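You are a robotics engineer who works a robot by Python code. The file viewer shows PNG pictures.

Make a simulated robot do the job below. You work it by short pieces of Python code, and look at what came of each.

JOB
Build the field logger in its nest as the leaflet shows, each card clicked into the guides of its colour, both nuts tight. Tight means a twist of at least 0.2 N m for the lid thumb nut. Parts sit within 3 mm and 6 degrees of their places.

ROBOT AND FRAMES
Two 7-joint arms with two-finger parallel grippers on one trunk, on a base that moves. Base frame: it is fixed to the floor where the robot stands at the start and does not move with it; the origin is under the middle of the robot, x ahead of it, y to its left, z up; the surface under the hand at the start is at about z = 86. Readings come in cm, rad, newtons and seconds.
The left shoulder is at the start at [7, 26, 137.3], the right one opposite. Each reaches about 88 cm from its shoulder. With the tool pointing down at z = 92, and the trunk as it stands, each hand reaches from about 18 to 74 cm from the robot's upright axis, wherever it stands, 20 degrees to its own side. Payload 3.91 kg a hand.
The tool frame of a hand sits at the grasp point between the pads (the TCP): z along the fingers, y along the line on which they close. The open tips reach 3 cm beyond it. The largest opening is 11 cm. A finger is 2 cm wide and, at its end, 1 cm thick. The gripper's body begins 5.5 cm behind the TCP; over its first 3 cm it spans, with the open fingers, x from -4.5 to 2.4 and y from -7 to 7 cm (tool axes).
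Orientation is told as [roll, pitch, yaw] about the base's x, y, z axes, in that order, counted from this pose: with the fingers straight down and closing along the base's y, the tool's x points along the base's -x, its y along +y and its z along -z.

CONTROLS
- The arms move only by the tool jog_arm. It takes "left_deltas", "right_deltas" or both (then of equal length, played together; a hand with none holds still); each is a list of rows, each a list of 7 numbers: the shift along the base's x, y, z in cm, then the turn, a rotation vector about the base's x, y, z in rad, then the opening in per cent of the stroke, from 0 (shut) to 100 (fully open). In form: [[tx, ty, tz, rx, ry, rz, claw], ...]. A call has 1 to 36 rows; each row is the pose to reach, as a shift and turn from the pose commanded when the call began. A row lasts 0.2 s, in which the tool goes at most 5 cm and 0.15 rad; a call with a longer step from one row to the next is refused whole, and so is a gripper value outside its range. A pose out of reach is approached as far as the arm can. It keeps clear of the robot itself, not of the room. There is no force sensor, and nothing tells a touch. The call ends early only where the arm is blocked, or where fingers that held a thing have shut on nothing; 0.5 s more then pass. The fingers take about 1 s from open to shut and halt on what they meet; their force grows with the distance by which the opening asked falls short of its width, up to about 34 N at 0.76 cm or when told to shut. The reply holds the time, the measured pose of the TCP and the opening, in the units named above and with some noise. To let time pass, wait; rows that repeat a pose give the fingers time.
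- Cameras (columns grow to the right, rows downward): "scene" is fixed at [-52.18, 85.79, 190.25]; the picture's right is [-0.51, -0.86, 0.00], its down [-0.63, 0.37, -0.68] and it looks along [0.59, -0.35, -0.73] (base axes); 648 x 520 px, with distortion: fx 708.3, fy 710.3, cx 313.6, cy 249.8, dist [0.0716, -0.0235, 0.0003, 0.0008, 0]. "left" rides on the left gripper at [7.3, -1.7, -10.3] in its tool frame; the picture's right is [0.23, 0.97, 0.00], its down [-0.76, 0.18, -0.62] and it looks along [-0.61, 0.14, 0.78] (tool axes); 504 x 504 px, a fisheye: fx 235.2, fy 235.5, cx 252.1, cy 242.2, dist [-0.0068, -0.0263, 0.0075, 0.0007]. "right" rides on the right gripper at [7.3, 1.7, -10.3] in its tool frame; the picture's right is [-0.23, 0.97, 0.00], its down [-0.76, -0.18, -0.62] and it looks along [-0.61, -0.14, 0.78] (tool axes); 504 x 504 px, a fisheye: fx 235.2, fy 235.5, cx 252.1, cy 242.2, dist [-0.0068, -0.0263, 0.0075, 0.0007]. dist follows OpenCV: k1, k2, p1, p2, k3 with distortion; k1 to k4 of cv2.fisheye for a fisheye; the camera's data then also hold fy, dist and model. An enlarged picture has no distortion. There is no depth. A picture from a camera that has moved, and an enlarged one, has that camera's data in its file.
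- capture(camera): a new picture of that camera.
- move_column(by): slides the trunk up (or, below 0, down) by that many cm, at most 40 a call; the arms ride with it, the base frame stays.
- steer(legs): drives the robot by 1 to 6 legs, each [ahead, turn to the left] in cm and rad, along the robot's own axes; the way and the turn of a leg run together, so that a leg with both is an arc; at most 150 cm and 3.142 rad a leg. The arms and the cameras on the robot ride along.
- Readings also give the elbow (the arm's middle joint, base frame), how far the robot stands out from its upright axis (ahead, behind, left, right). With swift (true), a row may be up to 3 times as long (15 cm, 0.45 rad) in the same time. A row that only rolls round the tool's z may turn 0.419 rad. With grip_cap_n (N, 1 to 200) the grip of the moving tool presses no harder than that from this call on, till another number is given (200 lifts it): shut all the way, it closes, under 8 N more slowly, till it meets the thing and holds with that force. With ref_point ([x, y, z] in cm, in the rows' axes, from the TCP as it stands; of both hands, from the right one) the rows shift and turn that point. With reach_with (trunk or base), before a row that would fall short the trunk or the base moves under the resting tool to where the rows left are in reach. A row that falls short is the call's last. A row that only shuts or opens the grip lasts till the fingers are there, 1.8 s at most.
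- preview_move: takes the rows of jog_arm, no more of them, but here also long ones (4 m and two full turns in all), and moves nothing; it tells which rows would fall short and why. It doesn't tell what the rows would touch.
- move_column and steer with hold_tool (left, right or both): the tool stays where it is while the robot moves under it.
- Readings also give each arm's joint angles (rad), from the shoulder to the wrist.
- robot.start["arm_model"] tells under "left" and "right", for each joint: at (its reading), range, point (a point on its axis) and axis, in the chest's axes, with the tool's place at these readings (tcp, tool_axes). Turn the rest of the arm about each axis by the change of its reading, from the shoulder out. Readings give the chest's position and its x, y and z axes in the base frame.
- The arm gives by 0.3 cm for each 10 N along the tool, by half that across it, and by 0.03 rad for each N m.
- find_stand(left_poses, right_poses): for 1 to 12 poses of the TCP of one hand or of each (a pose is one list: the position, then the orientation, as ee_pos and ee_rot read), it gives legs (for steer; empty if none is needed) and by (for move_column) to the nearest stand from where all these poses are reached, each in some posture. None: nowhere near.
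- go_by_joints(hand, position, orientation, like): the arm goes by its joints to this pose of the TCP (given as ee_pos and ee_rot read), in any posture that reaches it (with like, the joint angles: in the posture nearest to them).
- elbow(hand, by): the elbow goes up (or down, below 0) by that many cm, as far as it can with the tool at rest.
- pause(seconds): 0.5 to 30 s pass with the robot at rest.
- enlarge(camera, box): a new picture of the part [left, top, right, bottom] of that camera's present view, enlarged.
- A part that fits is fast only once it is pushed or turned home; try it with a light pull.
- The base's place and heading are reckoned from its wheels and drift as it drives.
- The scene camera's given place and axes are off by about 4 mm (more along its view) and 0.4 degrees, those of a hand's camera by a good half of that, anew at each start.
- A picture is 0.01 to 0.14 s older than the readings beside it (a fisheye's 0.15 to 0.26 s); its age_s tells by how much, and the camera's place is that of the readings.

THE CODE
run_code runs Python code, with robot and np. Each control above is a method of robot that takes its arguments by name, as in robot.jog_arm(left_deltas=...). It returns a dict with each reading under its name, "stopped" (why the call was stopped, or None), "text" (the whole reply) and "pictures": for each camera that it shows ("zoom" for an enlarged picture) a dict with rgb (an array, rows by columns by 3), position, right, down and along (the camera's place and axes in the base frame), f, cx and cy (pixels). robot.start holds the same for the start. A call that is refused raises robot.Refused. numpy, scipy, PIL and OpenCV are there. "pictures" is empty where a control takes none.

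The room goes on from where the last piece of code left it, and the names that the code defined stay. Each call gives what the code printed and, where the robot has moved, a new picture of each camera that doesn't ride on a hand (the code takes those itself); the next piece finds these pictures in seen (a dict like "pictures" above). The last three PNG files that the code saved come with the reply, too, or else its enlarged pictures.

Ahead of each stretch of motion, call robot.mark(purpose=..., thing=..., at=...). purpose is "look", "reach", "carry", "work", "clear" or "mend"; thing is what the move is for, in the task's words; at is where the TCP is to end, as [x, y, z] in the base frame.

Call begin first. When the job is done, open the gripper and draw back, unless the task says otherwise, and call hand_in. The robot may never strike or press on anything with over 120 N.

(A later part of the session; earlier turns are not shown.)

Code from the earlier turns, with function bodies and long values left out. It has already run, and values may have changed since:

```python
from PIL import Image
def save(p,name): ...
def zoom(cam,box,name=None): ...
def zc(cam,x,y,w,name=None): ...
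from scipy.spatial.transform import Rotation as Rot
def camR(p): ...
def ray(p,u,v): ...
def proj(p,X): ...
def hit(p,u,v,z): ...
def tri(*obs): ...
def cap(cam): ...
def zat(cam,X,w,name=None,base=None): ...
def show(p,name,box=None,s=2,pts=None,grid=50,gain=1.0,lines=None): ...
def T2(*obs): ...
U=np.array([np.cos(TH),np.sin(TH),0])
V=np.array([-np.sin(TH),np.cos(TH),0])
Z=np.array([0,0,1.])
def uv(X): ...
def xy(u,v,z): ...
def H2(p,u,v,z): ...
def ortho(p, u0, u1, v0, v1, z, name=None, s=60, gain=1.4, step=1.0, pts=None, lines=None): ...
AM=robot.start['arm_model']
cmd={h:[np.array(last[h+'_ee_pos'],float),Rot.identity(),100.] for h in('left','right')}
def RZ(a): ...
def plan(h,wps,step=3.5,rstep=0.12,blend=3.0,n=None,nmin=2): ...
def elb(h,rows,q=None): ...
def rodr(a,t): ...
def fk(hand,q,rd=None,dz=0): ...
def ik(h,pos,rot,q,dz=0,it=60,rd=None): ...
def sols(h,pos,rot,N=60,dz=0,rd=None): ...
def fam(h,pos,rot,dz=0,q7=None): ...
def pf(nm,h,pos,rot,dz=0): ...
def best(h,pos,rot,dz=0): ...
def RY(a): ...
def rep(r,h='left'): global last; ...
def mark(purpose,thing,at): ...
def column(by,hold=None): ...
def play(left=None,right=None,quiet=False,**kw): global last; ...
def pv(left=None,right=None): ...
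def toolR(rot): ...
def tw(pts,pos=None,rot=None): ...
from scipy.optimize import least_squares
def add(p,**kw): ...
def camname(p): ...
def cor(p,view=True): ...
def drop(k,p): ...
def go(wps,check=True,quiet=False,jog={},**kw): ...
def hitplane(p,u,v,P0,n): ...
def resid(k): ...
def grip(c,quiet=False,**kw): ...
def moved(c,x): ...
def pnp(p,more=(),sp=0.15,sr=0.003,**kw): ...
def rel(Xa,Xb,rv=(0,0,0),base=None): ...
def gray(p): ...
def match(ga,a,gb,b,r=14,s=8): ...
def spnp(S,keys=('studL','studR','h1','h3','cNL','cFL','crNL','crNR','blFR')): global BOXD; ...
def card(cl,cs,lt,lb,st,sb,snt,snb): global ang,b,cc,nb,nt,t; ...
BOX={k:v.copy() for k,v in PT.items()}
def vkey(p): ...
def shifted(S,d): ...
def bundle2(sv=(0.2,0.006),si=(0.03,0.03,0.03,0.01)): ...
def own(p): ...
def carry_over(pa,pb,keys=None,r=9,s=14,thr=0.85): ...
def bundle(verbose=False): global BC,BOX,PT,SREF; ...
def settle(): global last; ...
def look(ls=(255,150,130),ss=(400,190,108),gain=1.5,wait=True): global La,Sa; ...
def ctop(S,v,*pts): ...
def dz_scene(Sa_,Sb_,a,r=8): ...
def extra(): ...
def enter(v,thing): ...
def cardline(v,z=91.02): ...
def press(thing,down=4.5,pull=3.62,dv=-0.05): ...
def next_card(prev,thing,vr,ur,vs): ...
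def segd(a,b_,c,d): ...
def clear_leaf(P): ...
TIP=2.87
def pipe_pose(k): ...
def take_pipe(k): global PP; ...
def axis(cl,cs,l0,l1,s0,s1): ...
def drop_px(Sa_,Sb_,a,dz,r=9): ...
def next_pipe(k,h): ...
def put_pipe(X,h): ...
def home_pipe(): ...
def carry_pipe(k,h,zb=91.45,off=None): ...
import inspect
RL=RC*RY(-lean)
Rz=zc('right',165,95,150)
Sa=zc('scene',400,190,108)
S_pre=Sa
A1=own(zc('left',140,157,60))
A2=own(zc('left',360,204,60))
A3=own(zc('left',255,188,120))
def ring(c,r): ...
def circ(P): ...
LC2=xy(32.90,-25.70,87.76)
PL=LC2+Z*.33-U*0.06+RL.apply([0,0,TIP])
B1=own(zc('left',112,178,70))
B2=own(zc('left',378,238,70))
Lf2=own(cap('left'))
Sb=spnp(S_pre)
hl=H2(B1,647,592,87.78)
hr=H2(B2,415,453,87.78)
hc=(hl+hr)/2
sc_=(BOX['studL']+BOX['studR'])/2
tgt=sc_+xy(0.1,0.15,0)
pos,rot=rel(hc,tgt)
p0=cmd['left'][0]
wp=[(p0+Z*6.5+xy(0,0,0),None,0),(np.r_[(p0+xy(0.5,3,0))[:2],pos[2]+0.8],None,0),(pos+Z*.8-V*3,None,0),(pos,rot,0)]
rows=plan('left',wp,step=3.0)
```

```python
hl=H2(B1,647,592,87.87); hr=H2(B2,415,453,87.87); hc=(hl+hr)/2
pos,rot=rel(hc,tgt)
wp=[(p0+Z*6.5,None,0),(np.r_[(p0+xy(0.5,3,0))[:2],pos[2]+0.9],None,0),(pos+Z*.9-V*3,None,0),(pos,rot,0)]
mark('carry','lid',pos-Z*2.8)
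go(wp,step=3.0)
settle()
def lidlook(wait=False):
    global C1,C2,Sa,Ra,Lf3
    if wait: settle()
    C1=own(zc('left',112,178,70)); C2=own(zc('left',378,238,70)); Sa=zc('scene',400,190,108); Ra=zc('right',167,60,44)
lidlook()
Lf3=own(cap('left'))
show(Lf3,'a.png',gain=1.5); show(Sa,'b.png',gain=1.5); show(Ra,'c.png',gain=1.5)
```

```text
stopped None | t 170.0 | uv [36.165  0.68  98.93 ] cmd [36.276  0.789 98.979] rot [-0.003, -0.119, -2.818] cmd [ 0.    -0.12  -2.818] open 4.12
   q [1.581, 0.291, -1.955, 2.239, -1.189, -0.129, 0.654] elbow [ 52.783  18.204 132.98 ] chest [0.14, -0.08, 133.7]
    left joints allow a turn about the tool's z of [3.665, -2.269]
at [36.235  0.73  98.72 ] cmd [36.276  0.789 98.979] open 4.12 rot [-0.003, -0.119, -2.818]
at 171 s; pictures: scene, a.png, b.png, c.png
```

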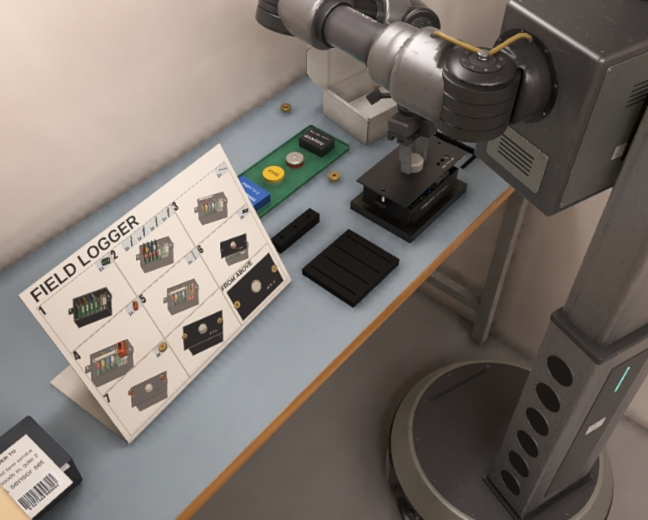

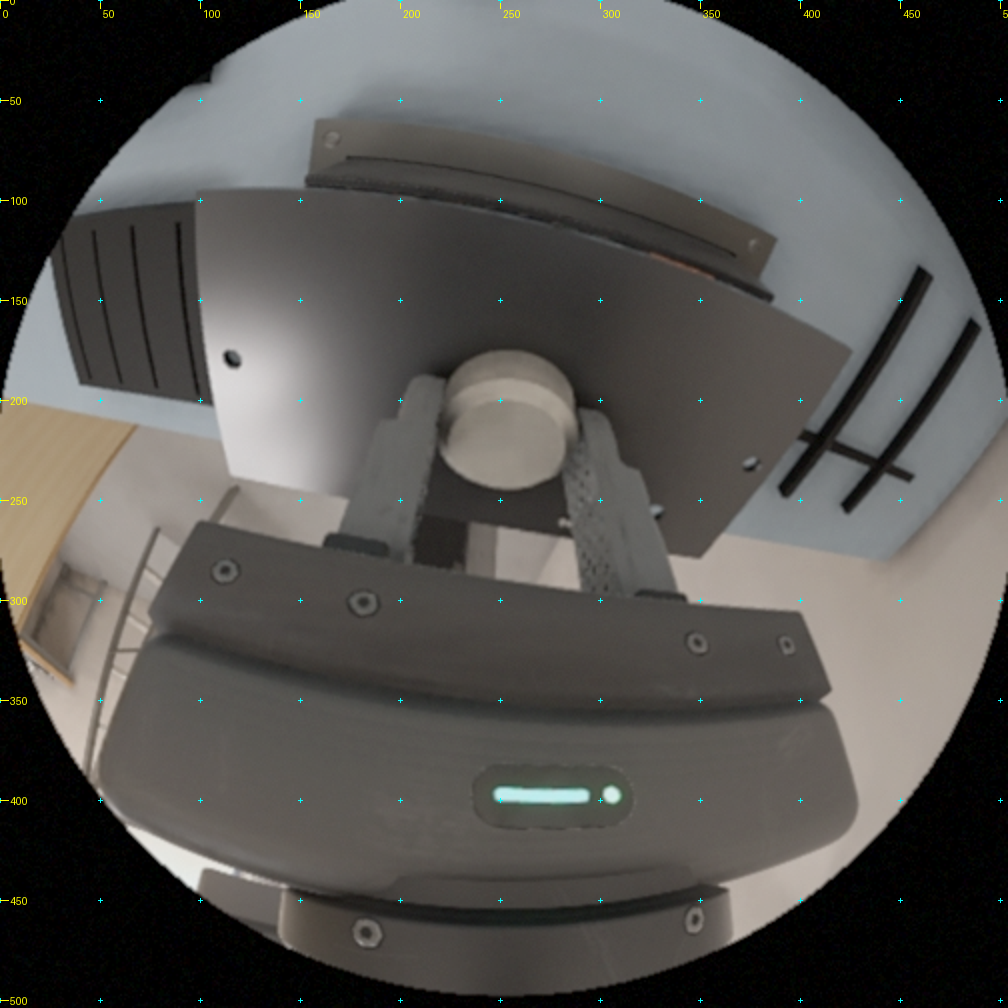

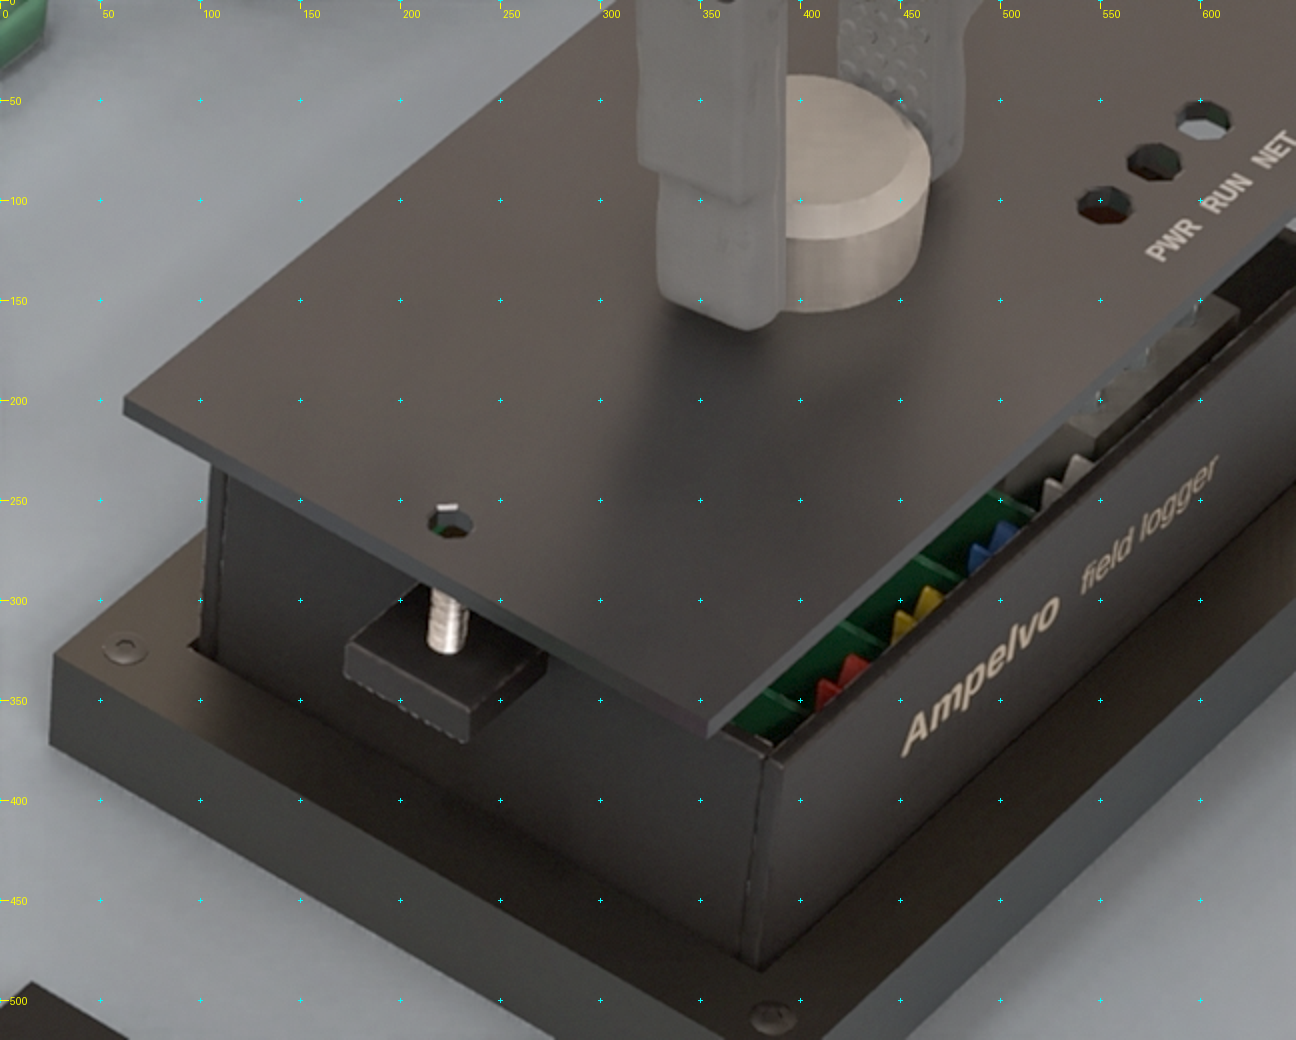

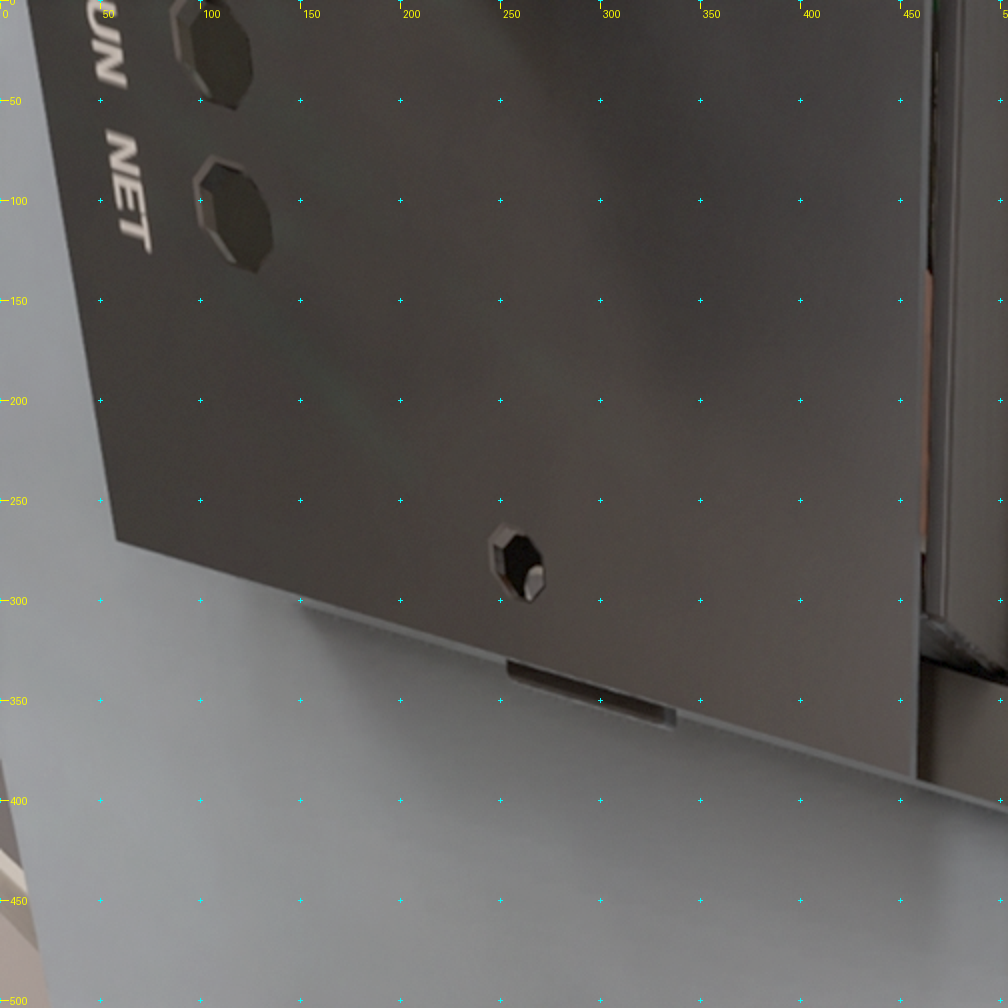

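```python
Rz2=zc('right',165,95,150)
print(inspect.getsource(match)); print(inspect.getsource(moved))
show(Rz,'a.png',box=(340,160,480,300),s=7,gain=1.6,grid=10)
show(Rz2,'b.png',gain=1.5)
ga,gb=gray(Rz),gray(Rz2)
for p in [(459,278),(472,20),(466,289),(480,380),(475,422)]:
    m,s=match(ga,np.array(p,float),gb,np.array(p,float)); print(p,m-np.array(p),s)
print({k:np.round(uv(v),2) for k,v in BOX.items()})
```

```text
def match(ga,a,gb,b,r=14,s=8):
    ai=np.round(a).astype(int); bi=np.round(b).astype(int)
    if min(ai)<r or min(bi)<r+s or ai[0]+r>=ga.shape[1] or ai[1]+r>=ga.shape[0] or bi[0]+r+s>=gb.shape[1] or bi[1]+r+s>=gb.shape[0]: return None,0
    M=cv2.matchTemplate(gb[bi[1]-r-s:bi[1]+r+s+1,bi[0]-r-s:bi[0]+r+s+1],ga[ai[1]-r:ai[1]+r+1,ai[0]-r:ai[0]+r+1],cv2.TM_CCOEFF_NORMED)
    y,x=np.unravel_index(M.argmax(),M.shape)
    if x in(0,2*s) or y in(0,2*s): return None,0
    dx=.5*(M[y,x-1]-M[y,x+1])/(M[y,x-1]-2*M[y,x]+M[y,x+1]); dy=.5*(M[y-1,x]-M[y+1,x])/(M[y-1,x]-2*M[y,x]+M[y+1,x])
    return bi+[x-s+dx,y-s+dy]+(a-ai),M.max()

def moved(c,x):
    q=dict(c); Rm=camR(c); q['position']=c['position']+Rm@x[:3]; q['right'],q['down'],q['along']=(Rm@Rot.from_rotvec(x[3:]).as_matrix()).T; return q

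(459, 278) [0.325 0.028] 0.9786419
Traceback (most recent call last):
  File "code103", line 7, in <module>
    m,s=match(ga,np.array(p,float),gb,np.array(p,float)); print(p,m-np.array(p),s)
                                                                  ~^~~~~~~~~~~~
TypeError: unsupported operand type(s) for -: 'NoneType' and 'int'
at 171 s; pictures: a.png, b.png
```

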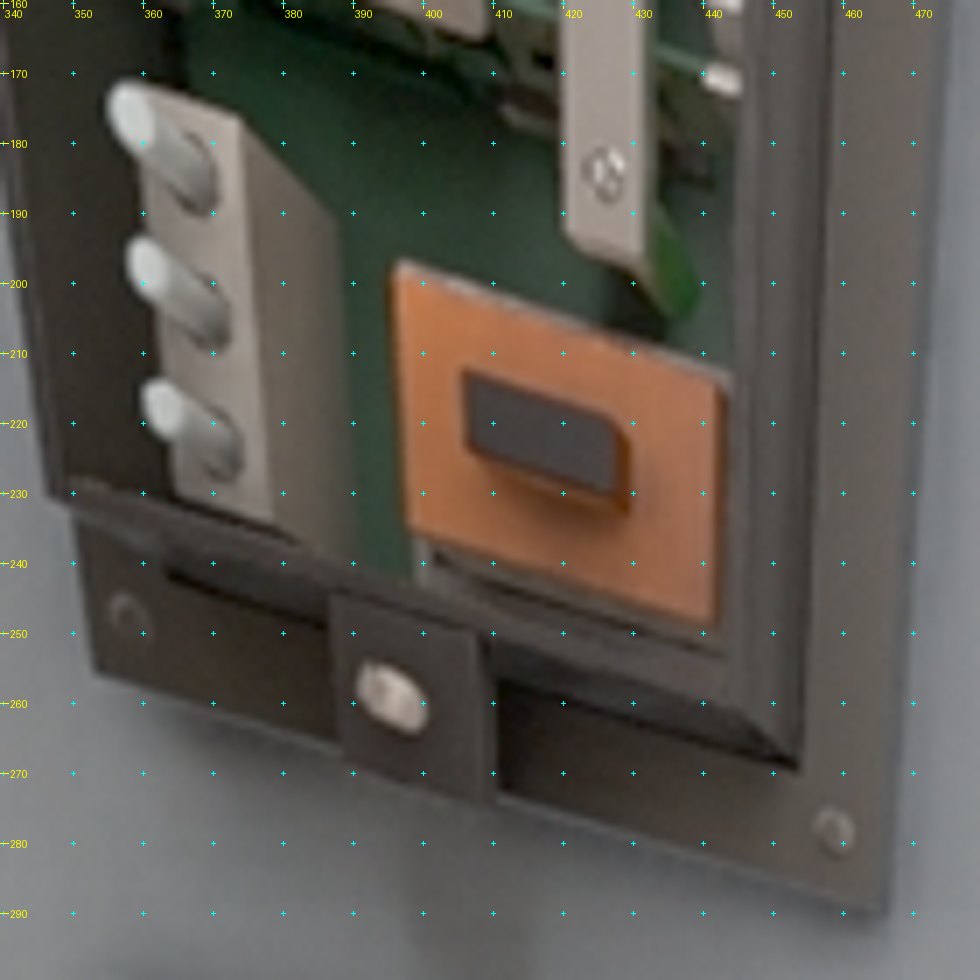

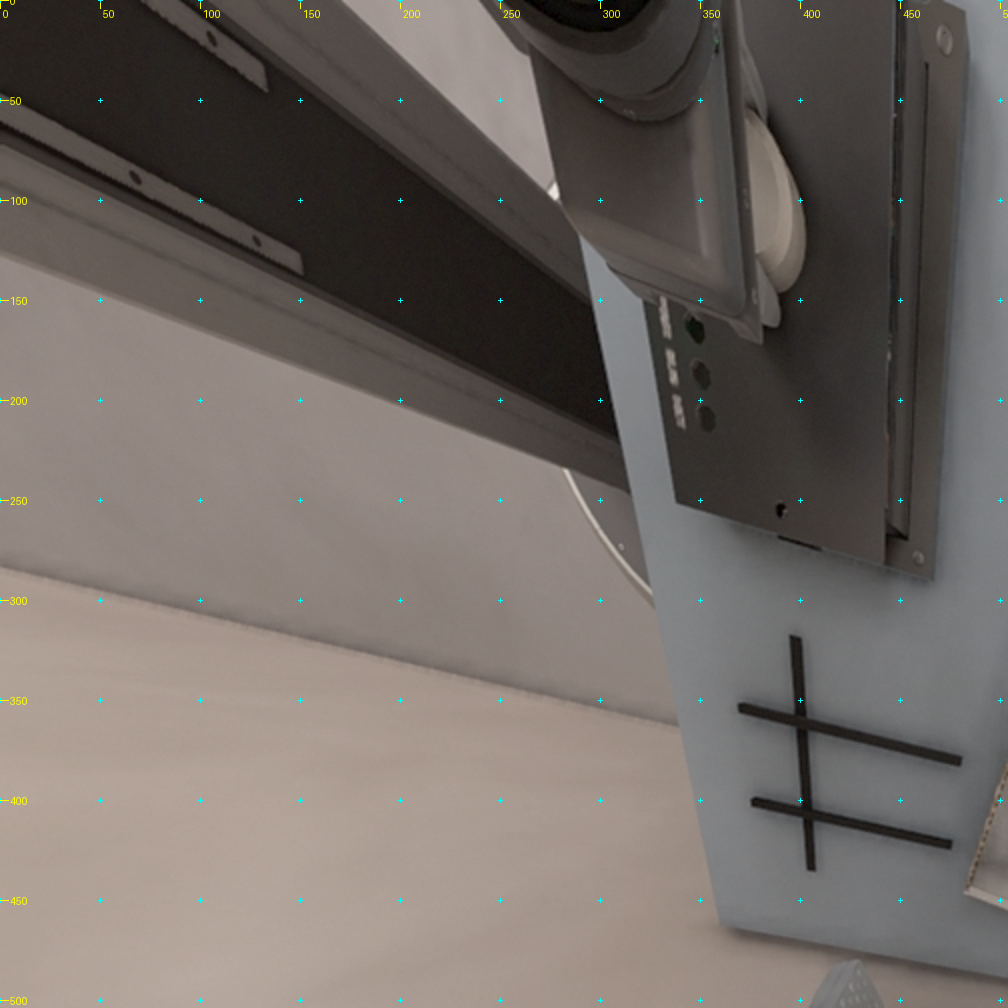

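```python
print({k:np.round(uv(v),2) for k,v in BOX.items()})
for i in (1,2,3): BOX['p%d'%i]=np.r_[BOX['h%d'%i][:2],93.08]
d2=lambda u,v:((u+.5)*2-.5,(v+.5)*2-.5)
Rb=pnp(Rz,sp=0.3,sr=0.005,studR=d2(393.6,257.9),p1=d2(358.4,176.3),p2=d2(360.7,197.4),p3=d2(363.0,217.4),postR=d2(425.9,183.6),postL=(850,23))
print(Ra['position'],Rz2['position'])
RELA=camR(Rz2).T@camR(Ra)
def rcam(p,shift=(0.325,0.03)):
    q=dict(p); q['cam']='right'; q['cord']=True; q['position']=Rb['position']
    Rm=camR(Rb)@Rot.from_rotvec([shift[1]/Rz['f'],-shift[0]/Rz['f'],0]).as_matrix()@RELA
    q['right'],q['down'],q['along']=Rm.T; return q
Rac=rcam(Ra); Sc=dict(Sb); Sc['rgb']=Sa['rgb']
ctr=(BOX['studL']+BOX['studR'])/2; ctr[2]=0
def lidfit(so,ro,Sc,Rac,z0):
    def model(x):
        M={'L':BOX['studL'],'R':BOX['studR'],'1':BOX['h1'],'2':BOX['h2'],'3':BOX['h3']}
        M={k:np.r_[v[:2],0]-ctr for k,v in M.items()}
        vv=(M['L']-M['R'])/np.linalg.norm(M['L']-M['R']); uu=np.cross(vv,Z)
        for k,a,b in(('NL',-1,1),('FL',1,1),('NR',-1,-1),('FR',1,-1)): M[k]=uu*a*x[6]+vv*b*x[7]
        Rr=Rot.from_rotvec(xy(*x[3:6]))
        return {k:Rr.apply(v)+ctr+xy(*x[:3]) for k,v in M.items()}
    def f(x):
        M=model(x); r=[]
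        for c,o in((Sc,so),(Rac,ro)):
            for k,p in o.items(): r+=list(((proj(c,M[k])[0]+.5)*2-.5-p)/(1.0 if k in'LR' else 2.0))
        return np.r_[r,x[3]/0.006,x[4]/0.006]
    s=least_squares(f,[0,0,z0,0,0,0,6,10.8]); print('lid du,dv,z',s.x[:3],'rot',s.x[3:6],'half',s.x[6:],'res',np.round(s.fun,1))
    M=model(s.x); print('L',uv(M['L']-BOX['studL']),'R',uv(M['R']-BOX['studR'])); return s.x
x=lidfit({'L':(451,521),'1':(1105,204),'2':(1154,162),'3':(1203,119),'FL':(125,397),'NL':(708,720)},{'R':(1034/2,563),'3':(233,213),'2':(212,50),'NR':(117,540),'FR':(916,778)},Sc,Rac,95.7)
show(Rac,'a.png',gain=1.5,lines=[[BOX['studR']-Z*1.6,BOX['studR'],np.r_[BOX['studR'][:2],x[2]]]],pts=[BOX['studR'],np.r_[BOX['studR'][:2],x[2]]])
```

```text
{'studL': array([35.92, 10.2 , 94.31]), 'studR': array([35.95, -9.17, 94.31]), 'postL': array([39.21,  7.59, 92.02]), 'postR': array([39.23, -2.08, 92.03]), 'h1': array([32.37, -3.45, 91.13]), 'h2': array([32.38, -4.95, 91.13]), 'h3': array([32.37, -6.46, 91.13]), 'sNL': array([29.02,  9.89, 88.15]), 'sNR': array([29.12, -8.93, 88.15]), 'sFL': array([42.81,  9.91, 88.14]), 'sFR': array([42.89, -8.88, 88.15]), 'cNL': array([30.01,  8.94, 92.7 ]), 'cNR': array([30.05, -7.96, 92.71]), 'cFL': array([41.86,  8.98, 92.71]), 'cFR': array([41.88, -7.92, 92.7 ]), 'bN': array([27.45, 18.53, 90.24]), 'bF': array([38.36, 18.57, 90.24]), 'rN': array([27.42, 22.14, 90.25]), 'rF': array([38.36, 22.17, 90.24]), 'wN': array([27.41, 25.73, 90.26]), 'wF': array([38.35, 25.76, 90.24]), 'yN': array([27.41, 29.33, 90.24]), 'yF': array([38.35, 29.36, 90.24]), 'bT': array([32.9 , 18.59, 91.49]), 'rT': array([32.82, 22.09, 91.49]), 'wT': array([32.91, 25.76, 91.49]), 'yT': array([32.91, 29.35, 91.48]), 'p1': array([47.37, 20.  , 91.97]), 'p2': array([47.35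, 24.  , 91.97]), 'p3': array([47.35, 28.  , 91.97]), 'n1': array([52.18,  5.95, 87.3 ]), 'crNL': array([34.97, -3.28, 89.16]), 'crNR': array([34.95, -7.31, 89.16]), 'blFL': array([33.15, -2.76, 91.15]), 'blFR': array([33.15, -7.24, 91.15]), 'blNL': array([31.55, -2.75, 91.15]), 'blNR': array([31.54, -7.26, 91.15]), 'kwNL': array([36.31, -0.11, 87.87]), 'crFL': array([41.31, -3.27, 89.15]), 'crFR': array([41.24, -7.21, 89.16]), 'grL': array([40.96,  6.48, 92.33]), 'grR': array([40.96,  5.69, 92.33]), 'c8t': array([41.38,  5.98, 96.94]), 'c8b': array([41.6 ,  6.01, 93.78]), 'krNL': array([36.3 ,  6.49, 87.87]), 'gyL': array([40.96,  4.28, 92.33]), 'gyR': array([40.96,  3.49, 92.33]), 'kyNL': array([36.3 ,  4.29, 87.87]), 'gbL': array([40.97,  2.08, 92.33]), 'gbR': array([40.97,  1.29, 92.33]), 'kbNL': array([36.3 ,  2.09, 87.87]), 'gwL': array([40.97, -0.12, 92.33]), 'gwR': array([40.97, -0.91, 92.33])}
pnp left shift uv [ 0.11  -0.218  0.224] rot [ 0.83  -2.183  3.756] res [-1.4  0.3  0.7  0.   0.8  0.5  0.5  0.5 -0.7  0.4  0.1 -1. ]
[ 53.14   5.52 137.33] [ 53.14   5.52 137.33]
lid du,dv,z [ 0.048  0.159 95.523] rot [0.001 0.004 0.004] half [ 5.994 10.779] res [ 0.7  0.2 -0.7  0.2 -0.6 -0.4 -0.4 -0.2 -0.7 -0.3  1.3  0.3  0.4  1.5  1.3 -0.2  1.4 -2.8 -0.7  0.  -2.8  0.3  0.2  0.6]
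L [0.014 0.158 1.22 ] R [0.083 0.159 1.204]
at 171 s; pictures: a.png
```

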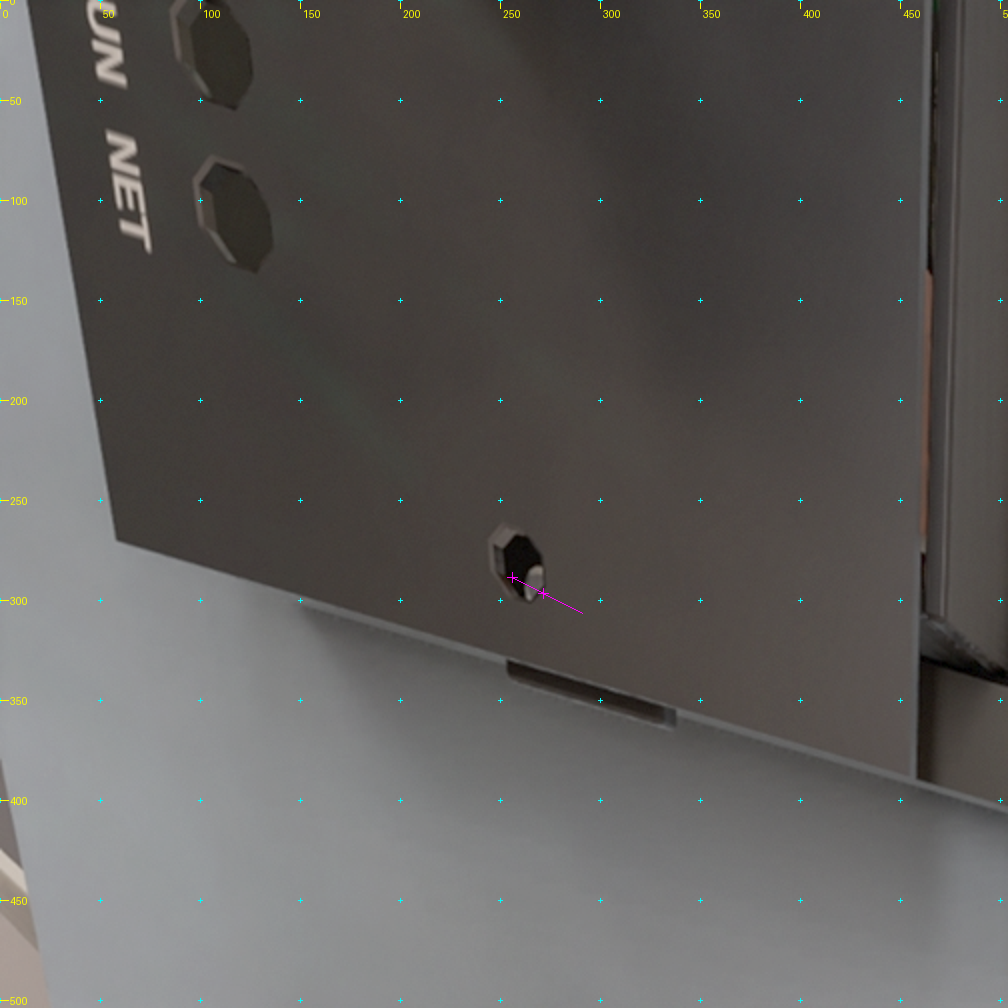

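```python
lc=tgt.copy()
p1_,r1_=rel(lc,lc+xy(-0.048,-0.159,-0.55),(0,0,-0.0035))
go([(p1_,r1_,0),(p1_-Z*0.75,r1_,0)],step=0.45,blend=0.2)
lidlook(True)
show(Sa,'b.png',gain=1.5); show(Ra,'c.png',gain=1.5)
im=Image.new('RGB',(1008,504)); im.paste(Image.fromarray(C1['rgb']),(0,0)); im.paste(Image.fromarray(C2['rgb']),(504,0)); show({'rgb':np.array(im)},'a.png',s=1.5,gain=1.5,grid=0)
```

```text
stopped None | t 172.0 | uv [36.149  0.633 97.57 ] cmd [36.228  0.629 97.679] rot [0.001, -0.124, -2.821] cmd [ 0.    -0.12  -2.821] open 4.12
   q [1.557, 0.288, -1.976, 2.213, -1.171, -0.152, 0.623] elbow [ 52.733  18.115 131.79 ] chest [0.09, -0.02, 133.68]
    left joints allow a turn about the tool's z of [3.491, -2.269]
at [36.149  0.633 97.57 ] cmd [36.228  0.629 97.679] open 4.12 rot [0.001, -0.122, -2.821]
at 173 s; pictures: scene, b.png, c.png, a.png
```

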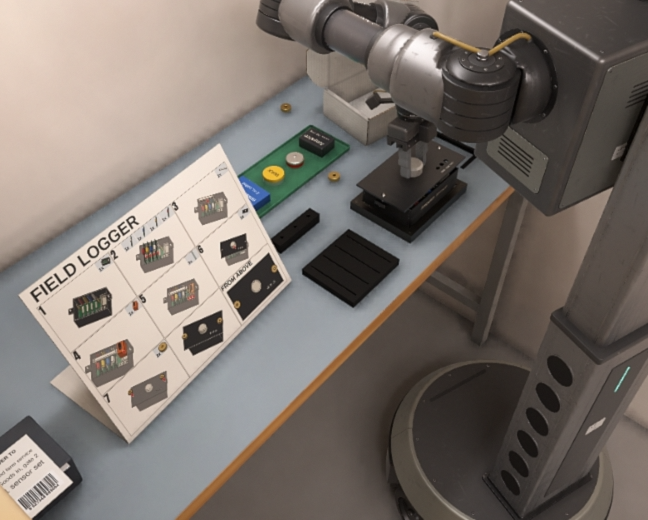

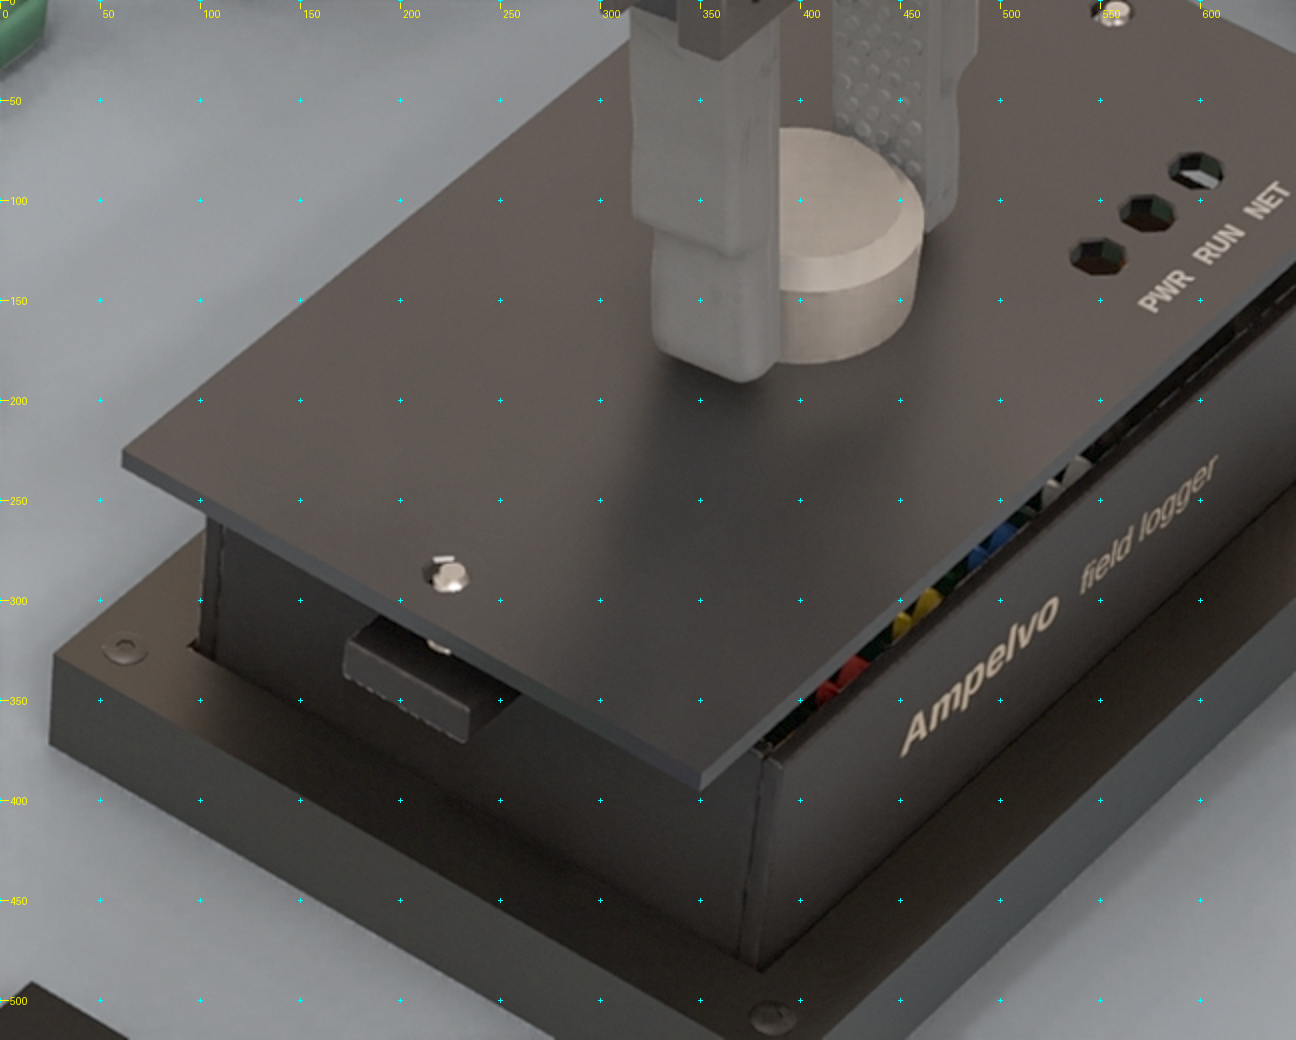

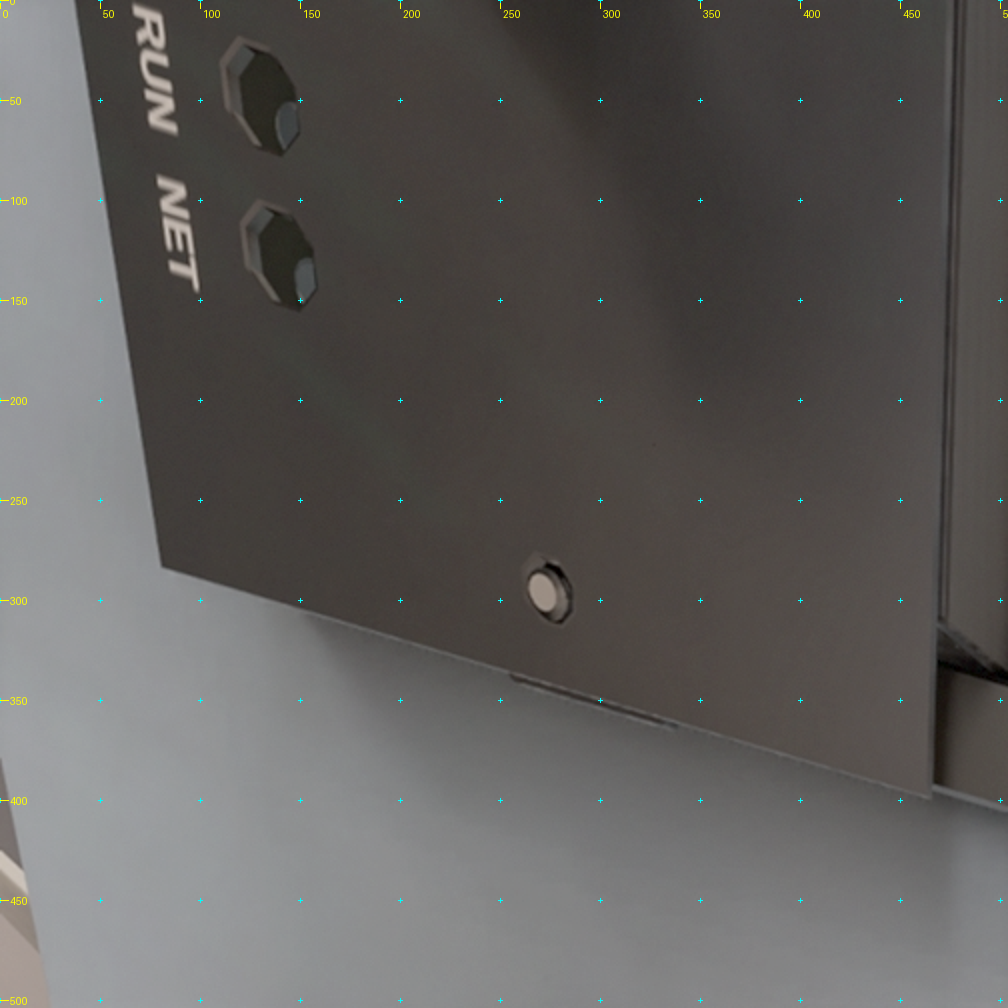

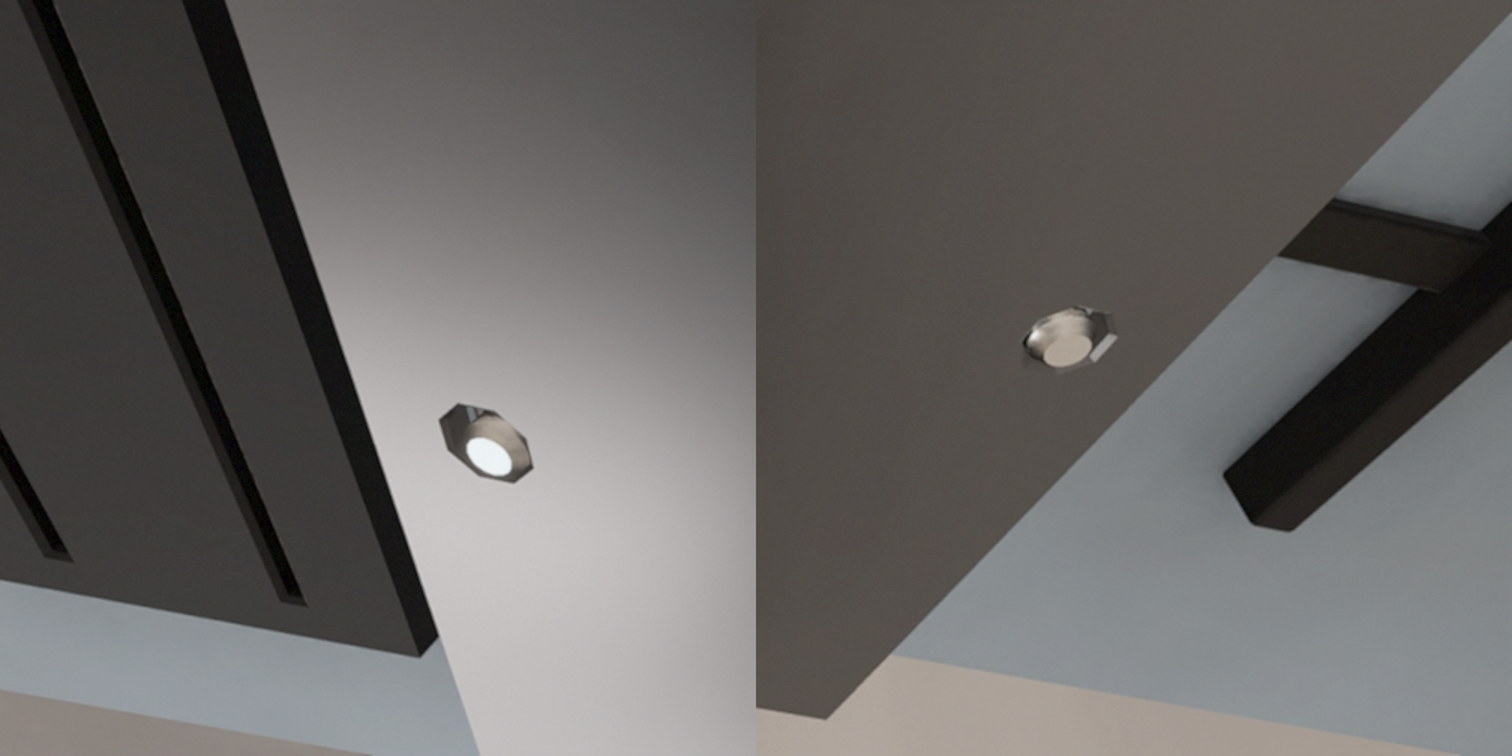

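```python
pe=cmd['left'][0]+xy(-0.04,-0.02,-1.38)
mark('work','lid',pe)
go([(pe,None,0)],step=0.45)
lidlook(True)
show(Sa,'b.png',gain=1.5); show(Ra,'c.png',gain=1.5)
im=Image.new('RGB',(1008,504)); im.paste(Image.fromarray(C1['rgb']),(0,0)); im.paste(Image.fromarray(C2['rgb']),(504,0)); show({'rgb':np.array(im)},'a.png',s=1.5,gain=1.5,grid=0)
```

```text
stopped None | t 173.9 | uv [36.291  0.49  96.44 ] cmd [36.188  0.609 96.299] rot [-0.004, -0.121, -2.819] cmd [ 0.    -0.12  -2.821] open 4.12
   q [1.529, 0.283, -1.988, 2.187, -1.169, -0.176, 0.602] elbow [ 52.755  18.055 130.96 ] chest [-0.06, 0.02, 133.61]
    left joints allow a turn about the tool's z of [3.491, -2.443]
at [36.291  0.49  96.44 ] cmd [36.188  0.609 96.299] open 4.12 rot [-0.004, -0.121, -2.819]
at 174 s; pictures: scene, b.png, c.png, a.png
```

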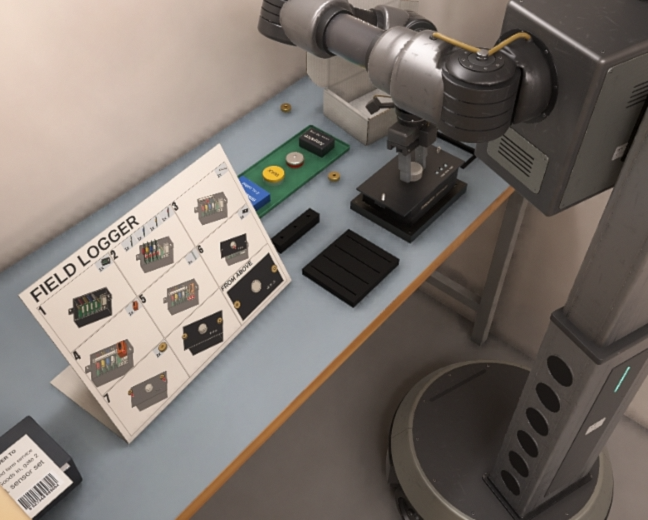

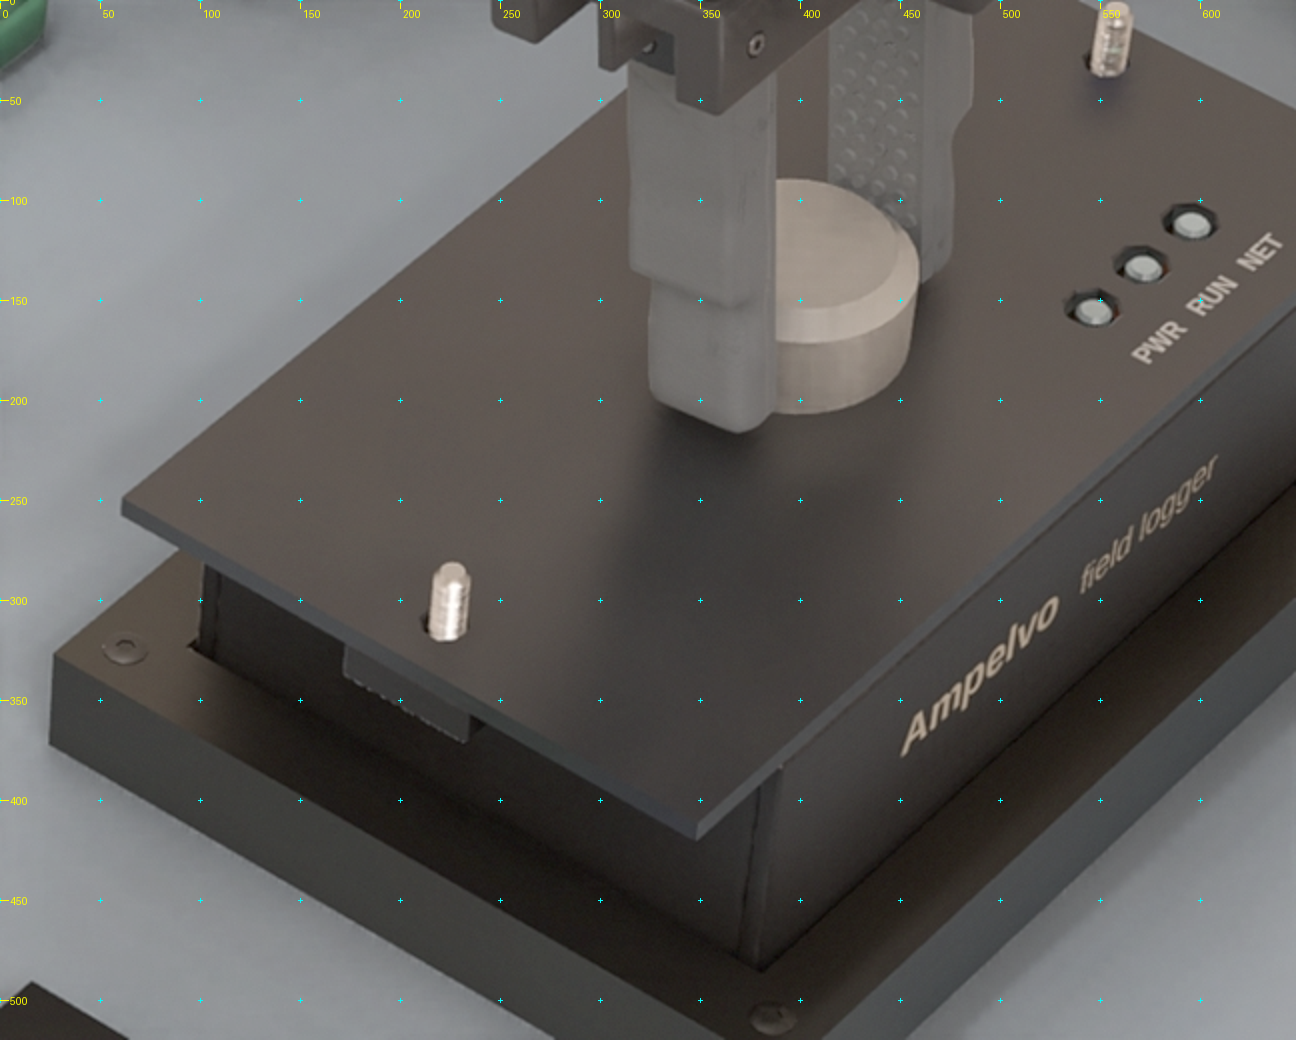

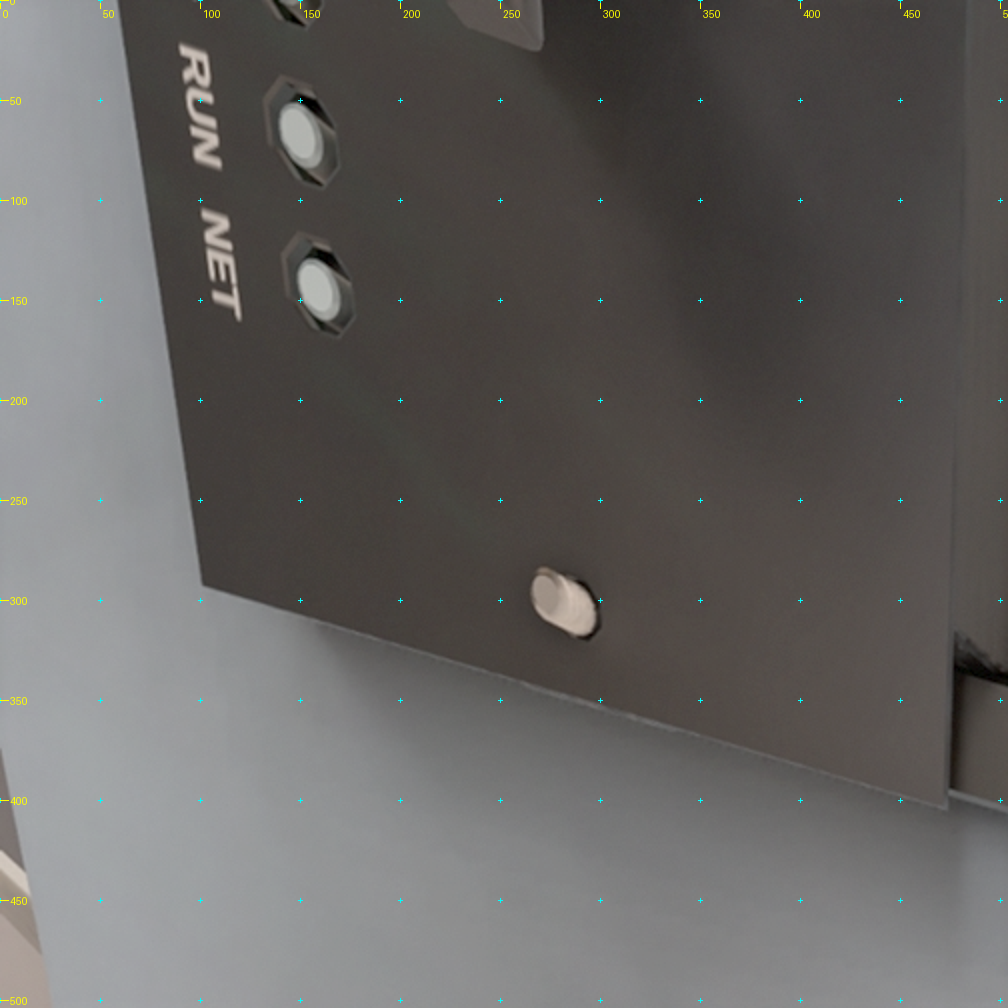

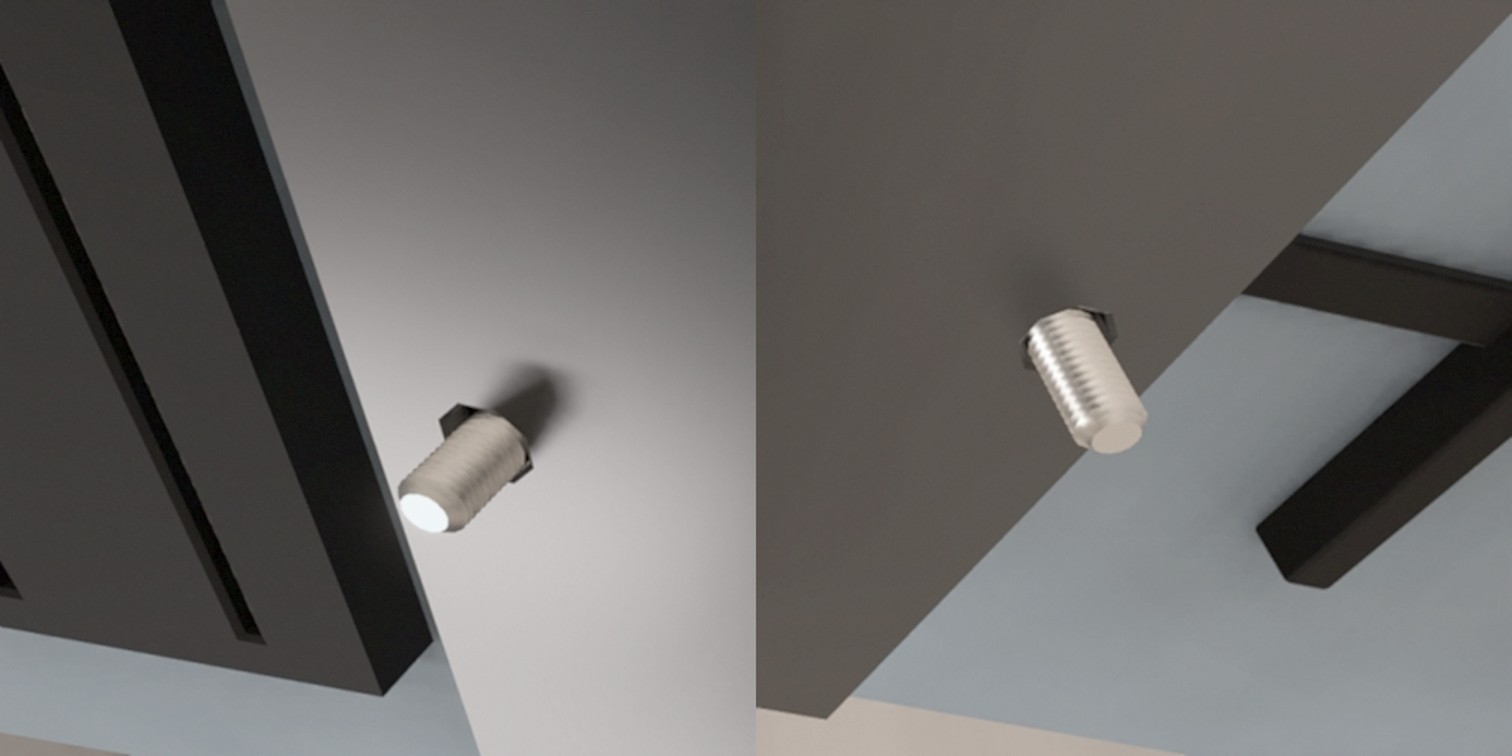

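```python
Sc=dict(Sb); Sc['rgb']=Sa['rgb']; S_lid=Sa; R_lid=Ra
x=lidfit({'1':(1091,308),'2':(1140,264),'3':(1190,221),'FL':(123,497),'NL':(697,824)},{'3':(317,284),'2':(301,130),'NR':(203,584),'FR':(948,805)},Sc,rcam(Ra,(0.6,0.1)),93.1)
# gripper body width from the hand camera
c=cor(Lf3); Rt=Lf3['Rt']
for px in [(200,521),(803,611),(833,690),(148,610),(98,780),(858,800)]:
    o,d=ray(c,(px[0]+.5)/2-.5,(px[1]+.5)/2-.5); o=Rt.T@(o-Lf3['tcp']); d=Rt.T@d; print(px,o+d*(2.4-o[0])/d[0])
N1=PT['n1'].copy(); p0=cmd['left'][0].copy()
RN=RZ(np.radians(318))
PN1=np.r_[N1[:2],86.45+TIP]
SL=BOX['studL']+xy(0.03,0.04,0); SR=BOX['studR']+xy(0.0,0.04,0)
wp=[(p0+Z*3.5,None,50),(p0+xy(8,2.5,4.5),RZ(np.radians(255)),42),(PN1+Z*7-U*1,RZ(np.radians(305)),38),(PN1+Z*2.2,RN,38)]
rows=plan('left',wp); print(len(rows)); pv(rows)
wp2=wp+[(PN1,RN,38),(PN1+Z*9,RN,0),(np.r_[SL[:2],99],RN,0),(np.r_[SL[:2],96.4],RN,0)]
rows=plan('left',wp2,step=4.5,rstep=.15); print(len(rows)); pv(rows)
for q,e,er in elb('left',rows)[::3]+elb('left',rows)[-1:]: print(np.round(q,2),uv(e),round(er,2))
print(AM['left']['range'])
```

```text
lid du,dv,z [ 0.035  0.04  93.166] rot [-0.001  0.001  0.002] half [ 5.99  10.769] res [-0.1 -0.4 -0.3 -0.  -0.7  0.1 -0.3  0.2  1.6 -0.3  1.4 -0.5  1.3 -0.5 -0.6 -0.1 -2.3  0.7 -0.1  0.1]
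L [ 0.02   0.04  -1.153] R [ 0.051  0.04  -1.136]
(200, 521) [ 2.4   -5.312 -5.77 ]
(803, 611) [ 2.4    5.181 -5.734]
(833, 690) [ 2.4    5.121 -7.529]
(148, 610) [ 2.4   -5.349 -7.486]
(98, 780) [ 2.4   -5.115 -9.9  ]
(858, 800) [ 2.4    4.886 -9.671]
21
preview: every row is in reach
24
preview: every row is in reach
[ 1.57  0.29 -1.97  2.22 -1.18 -0.14  0.64] [ 52.548  18.158 132.31 ] 0.0
[ 1.62  0.35 -1.95  2.23 -1.2  -0.11  0.94] [ 52.754  20.496 134.464] 0.0
[ 1.65  0.4  -1.95  2.19 -1.22 -0.12  1.28] [ 52.78   22.567 135.208] 0.0
[ 1.63  0.46 -1.96  2.1  -1.22 -0.13  1.57] [ 52.735  24.689 134.565] 0.0
[ 1.58  0.51 -1.97  1.97 -1.2  -0.13  1.83] [ 52.552  26.816 132.763] 0.0
[ 1.45  0.52 -1.97  1.77 -1.13 -0.19  2.06] [ 52.156  27.054 128.287] 0.0
[ 1.58  0.56 -1.92  1.97 -1.24 -0.13  2.23] [ 52.324  28.471 132.764] 0.0
[ 1.55  0.52 -1.96  2.46 -1.32 -0.32  2.75] [ 52.508  26.865 131.711] 0.0
[ 1.47  0.49 -2.    2.46 -1.32 -0.42  2.77] [ 52.348  26.04  128.892] 0.0
[[-1.15192, 2.96706], [-0.40143, 2.56563], [-2.56563, 2.56563], [0.03491, 2.51327], [-1.46608, 1.46608], [-2.00713, 2.00713], [-3.00197, 3.00197]]
at 174 s; pictures: scene
```

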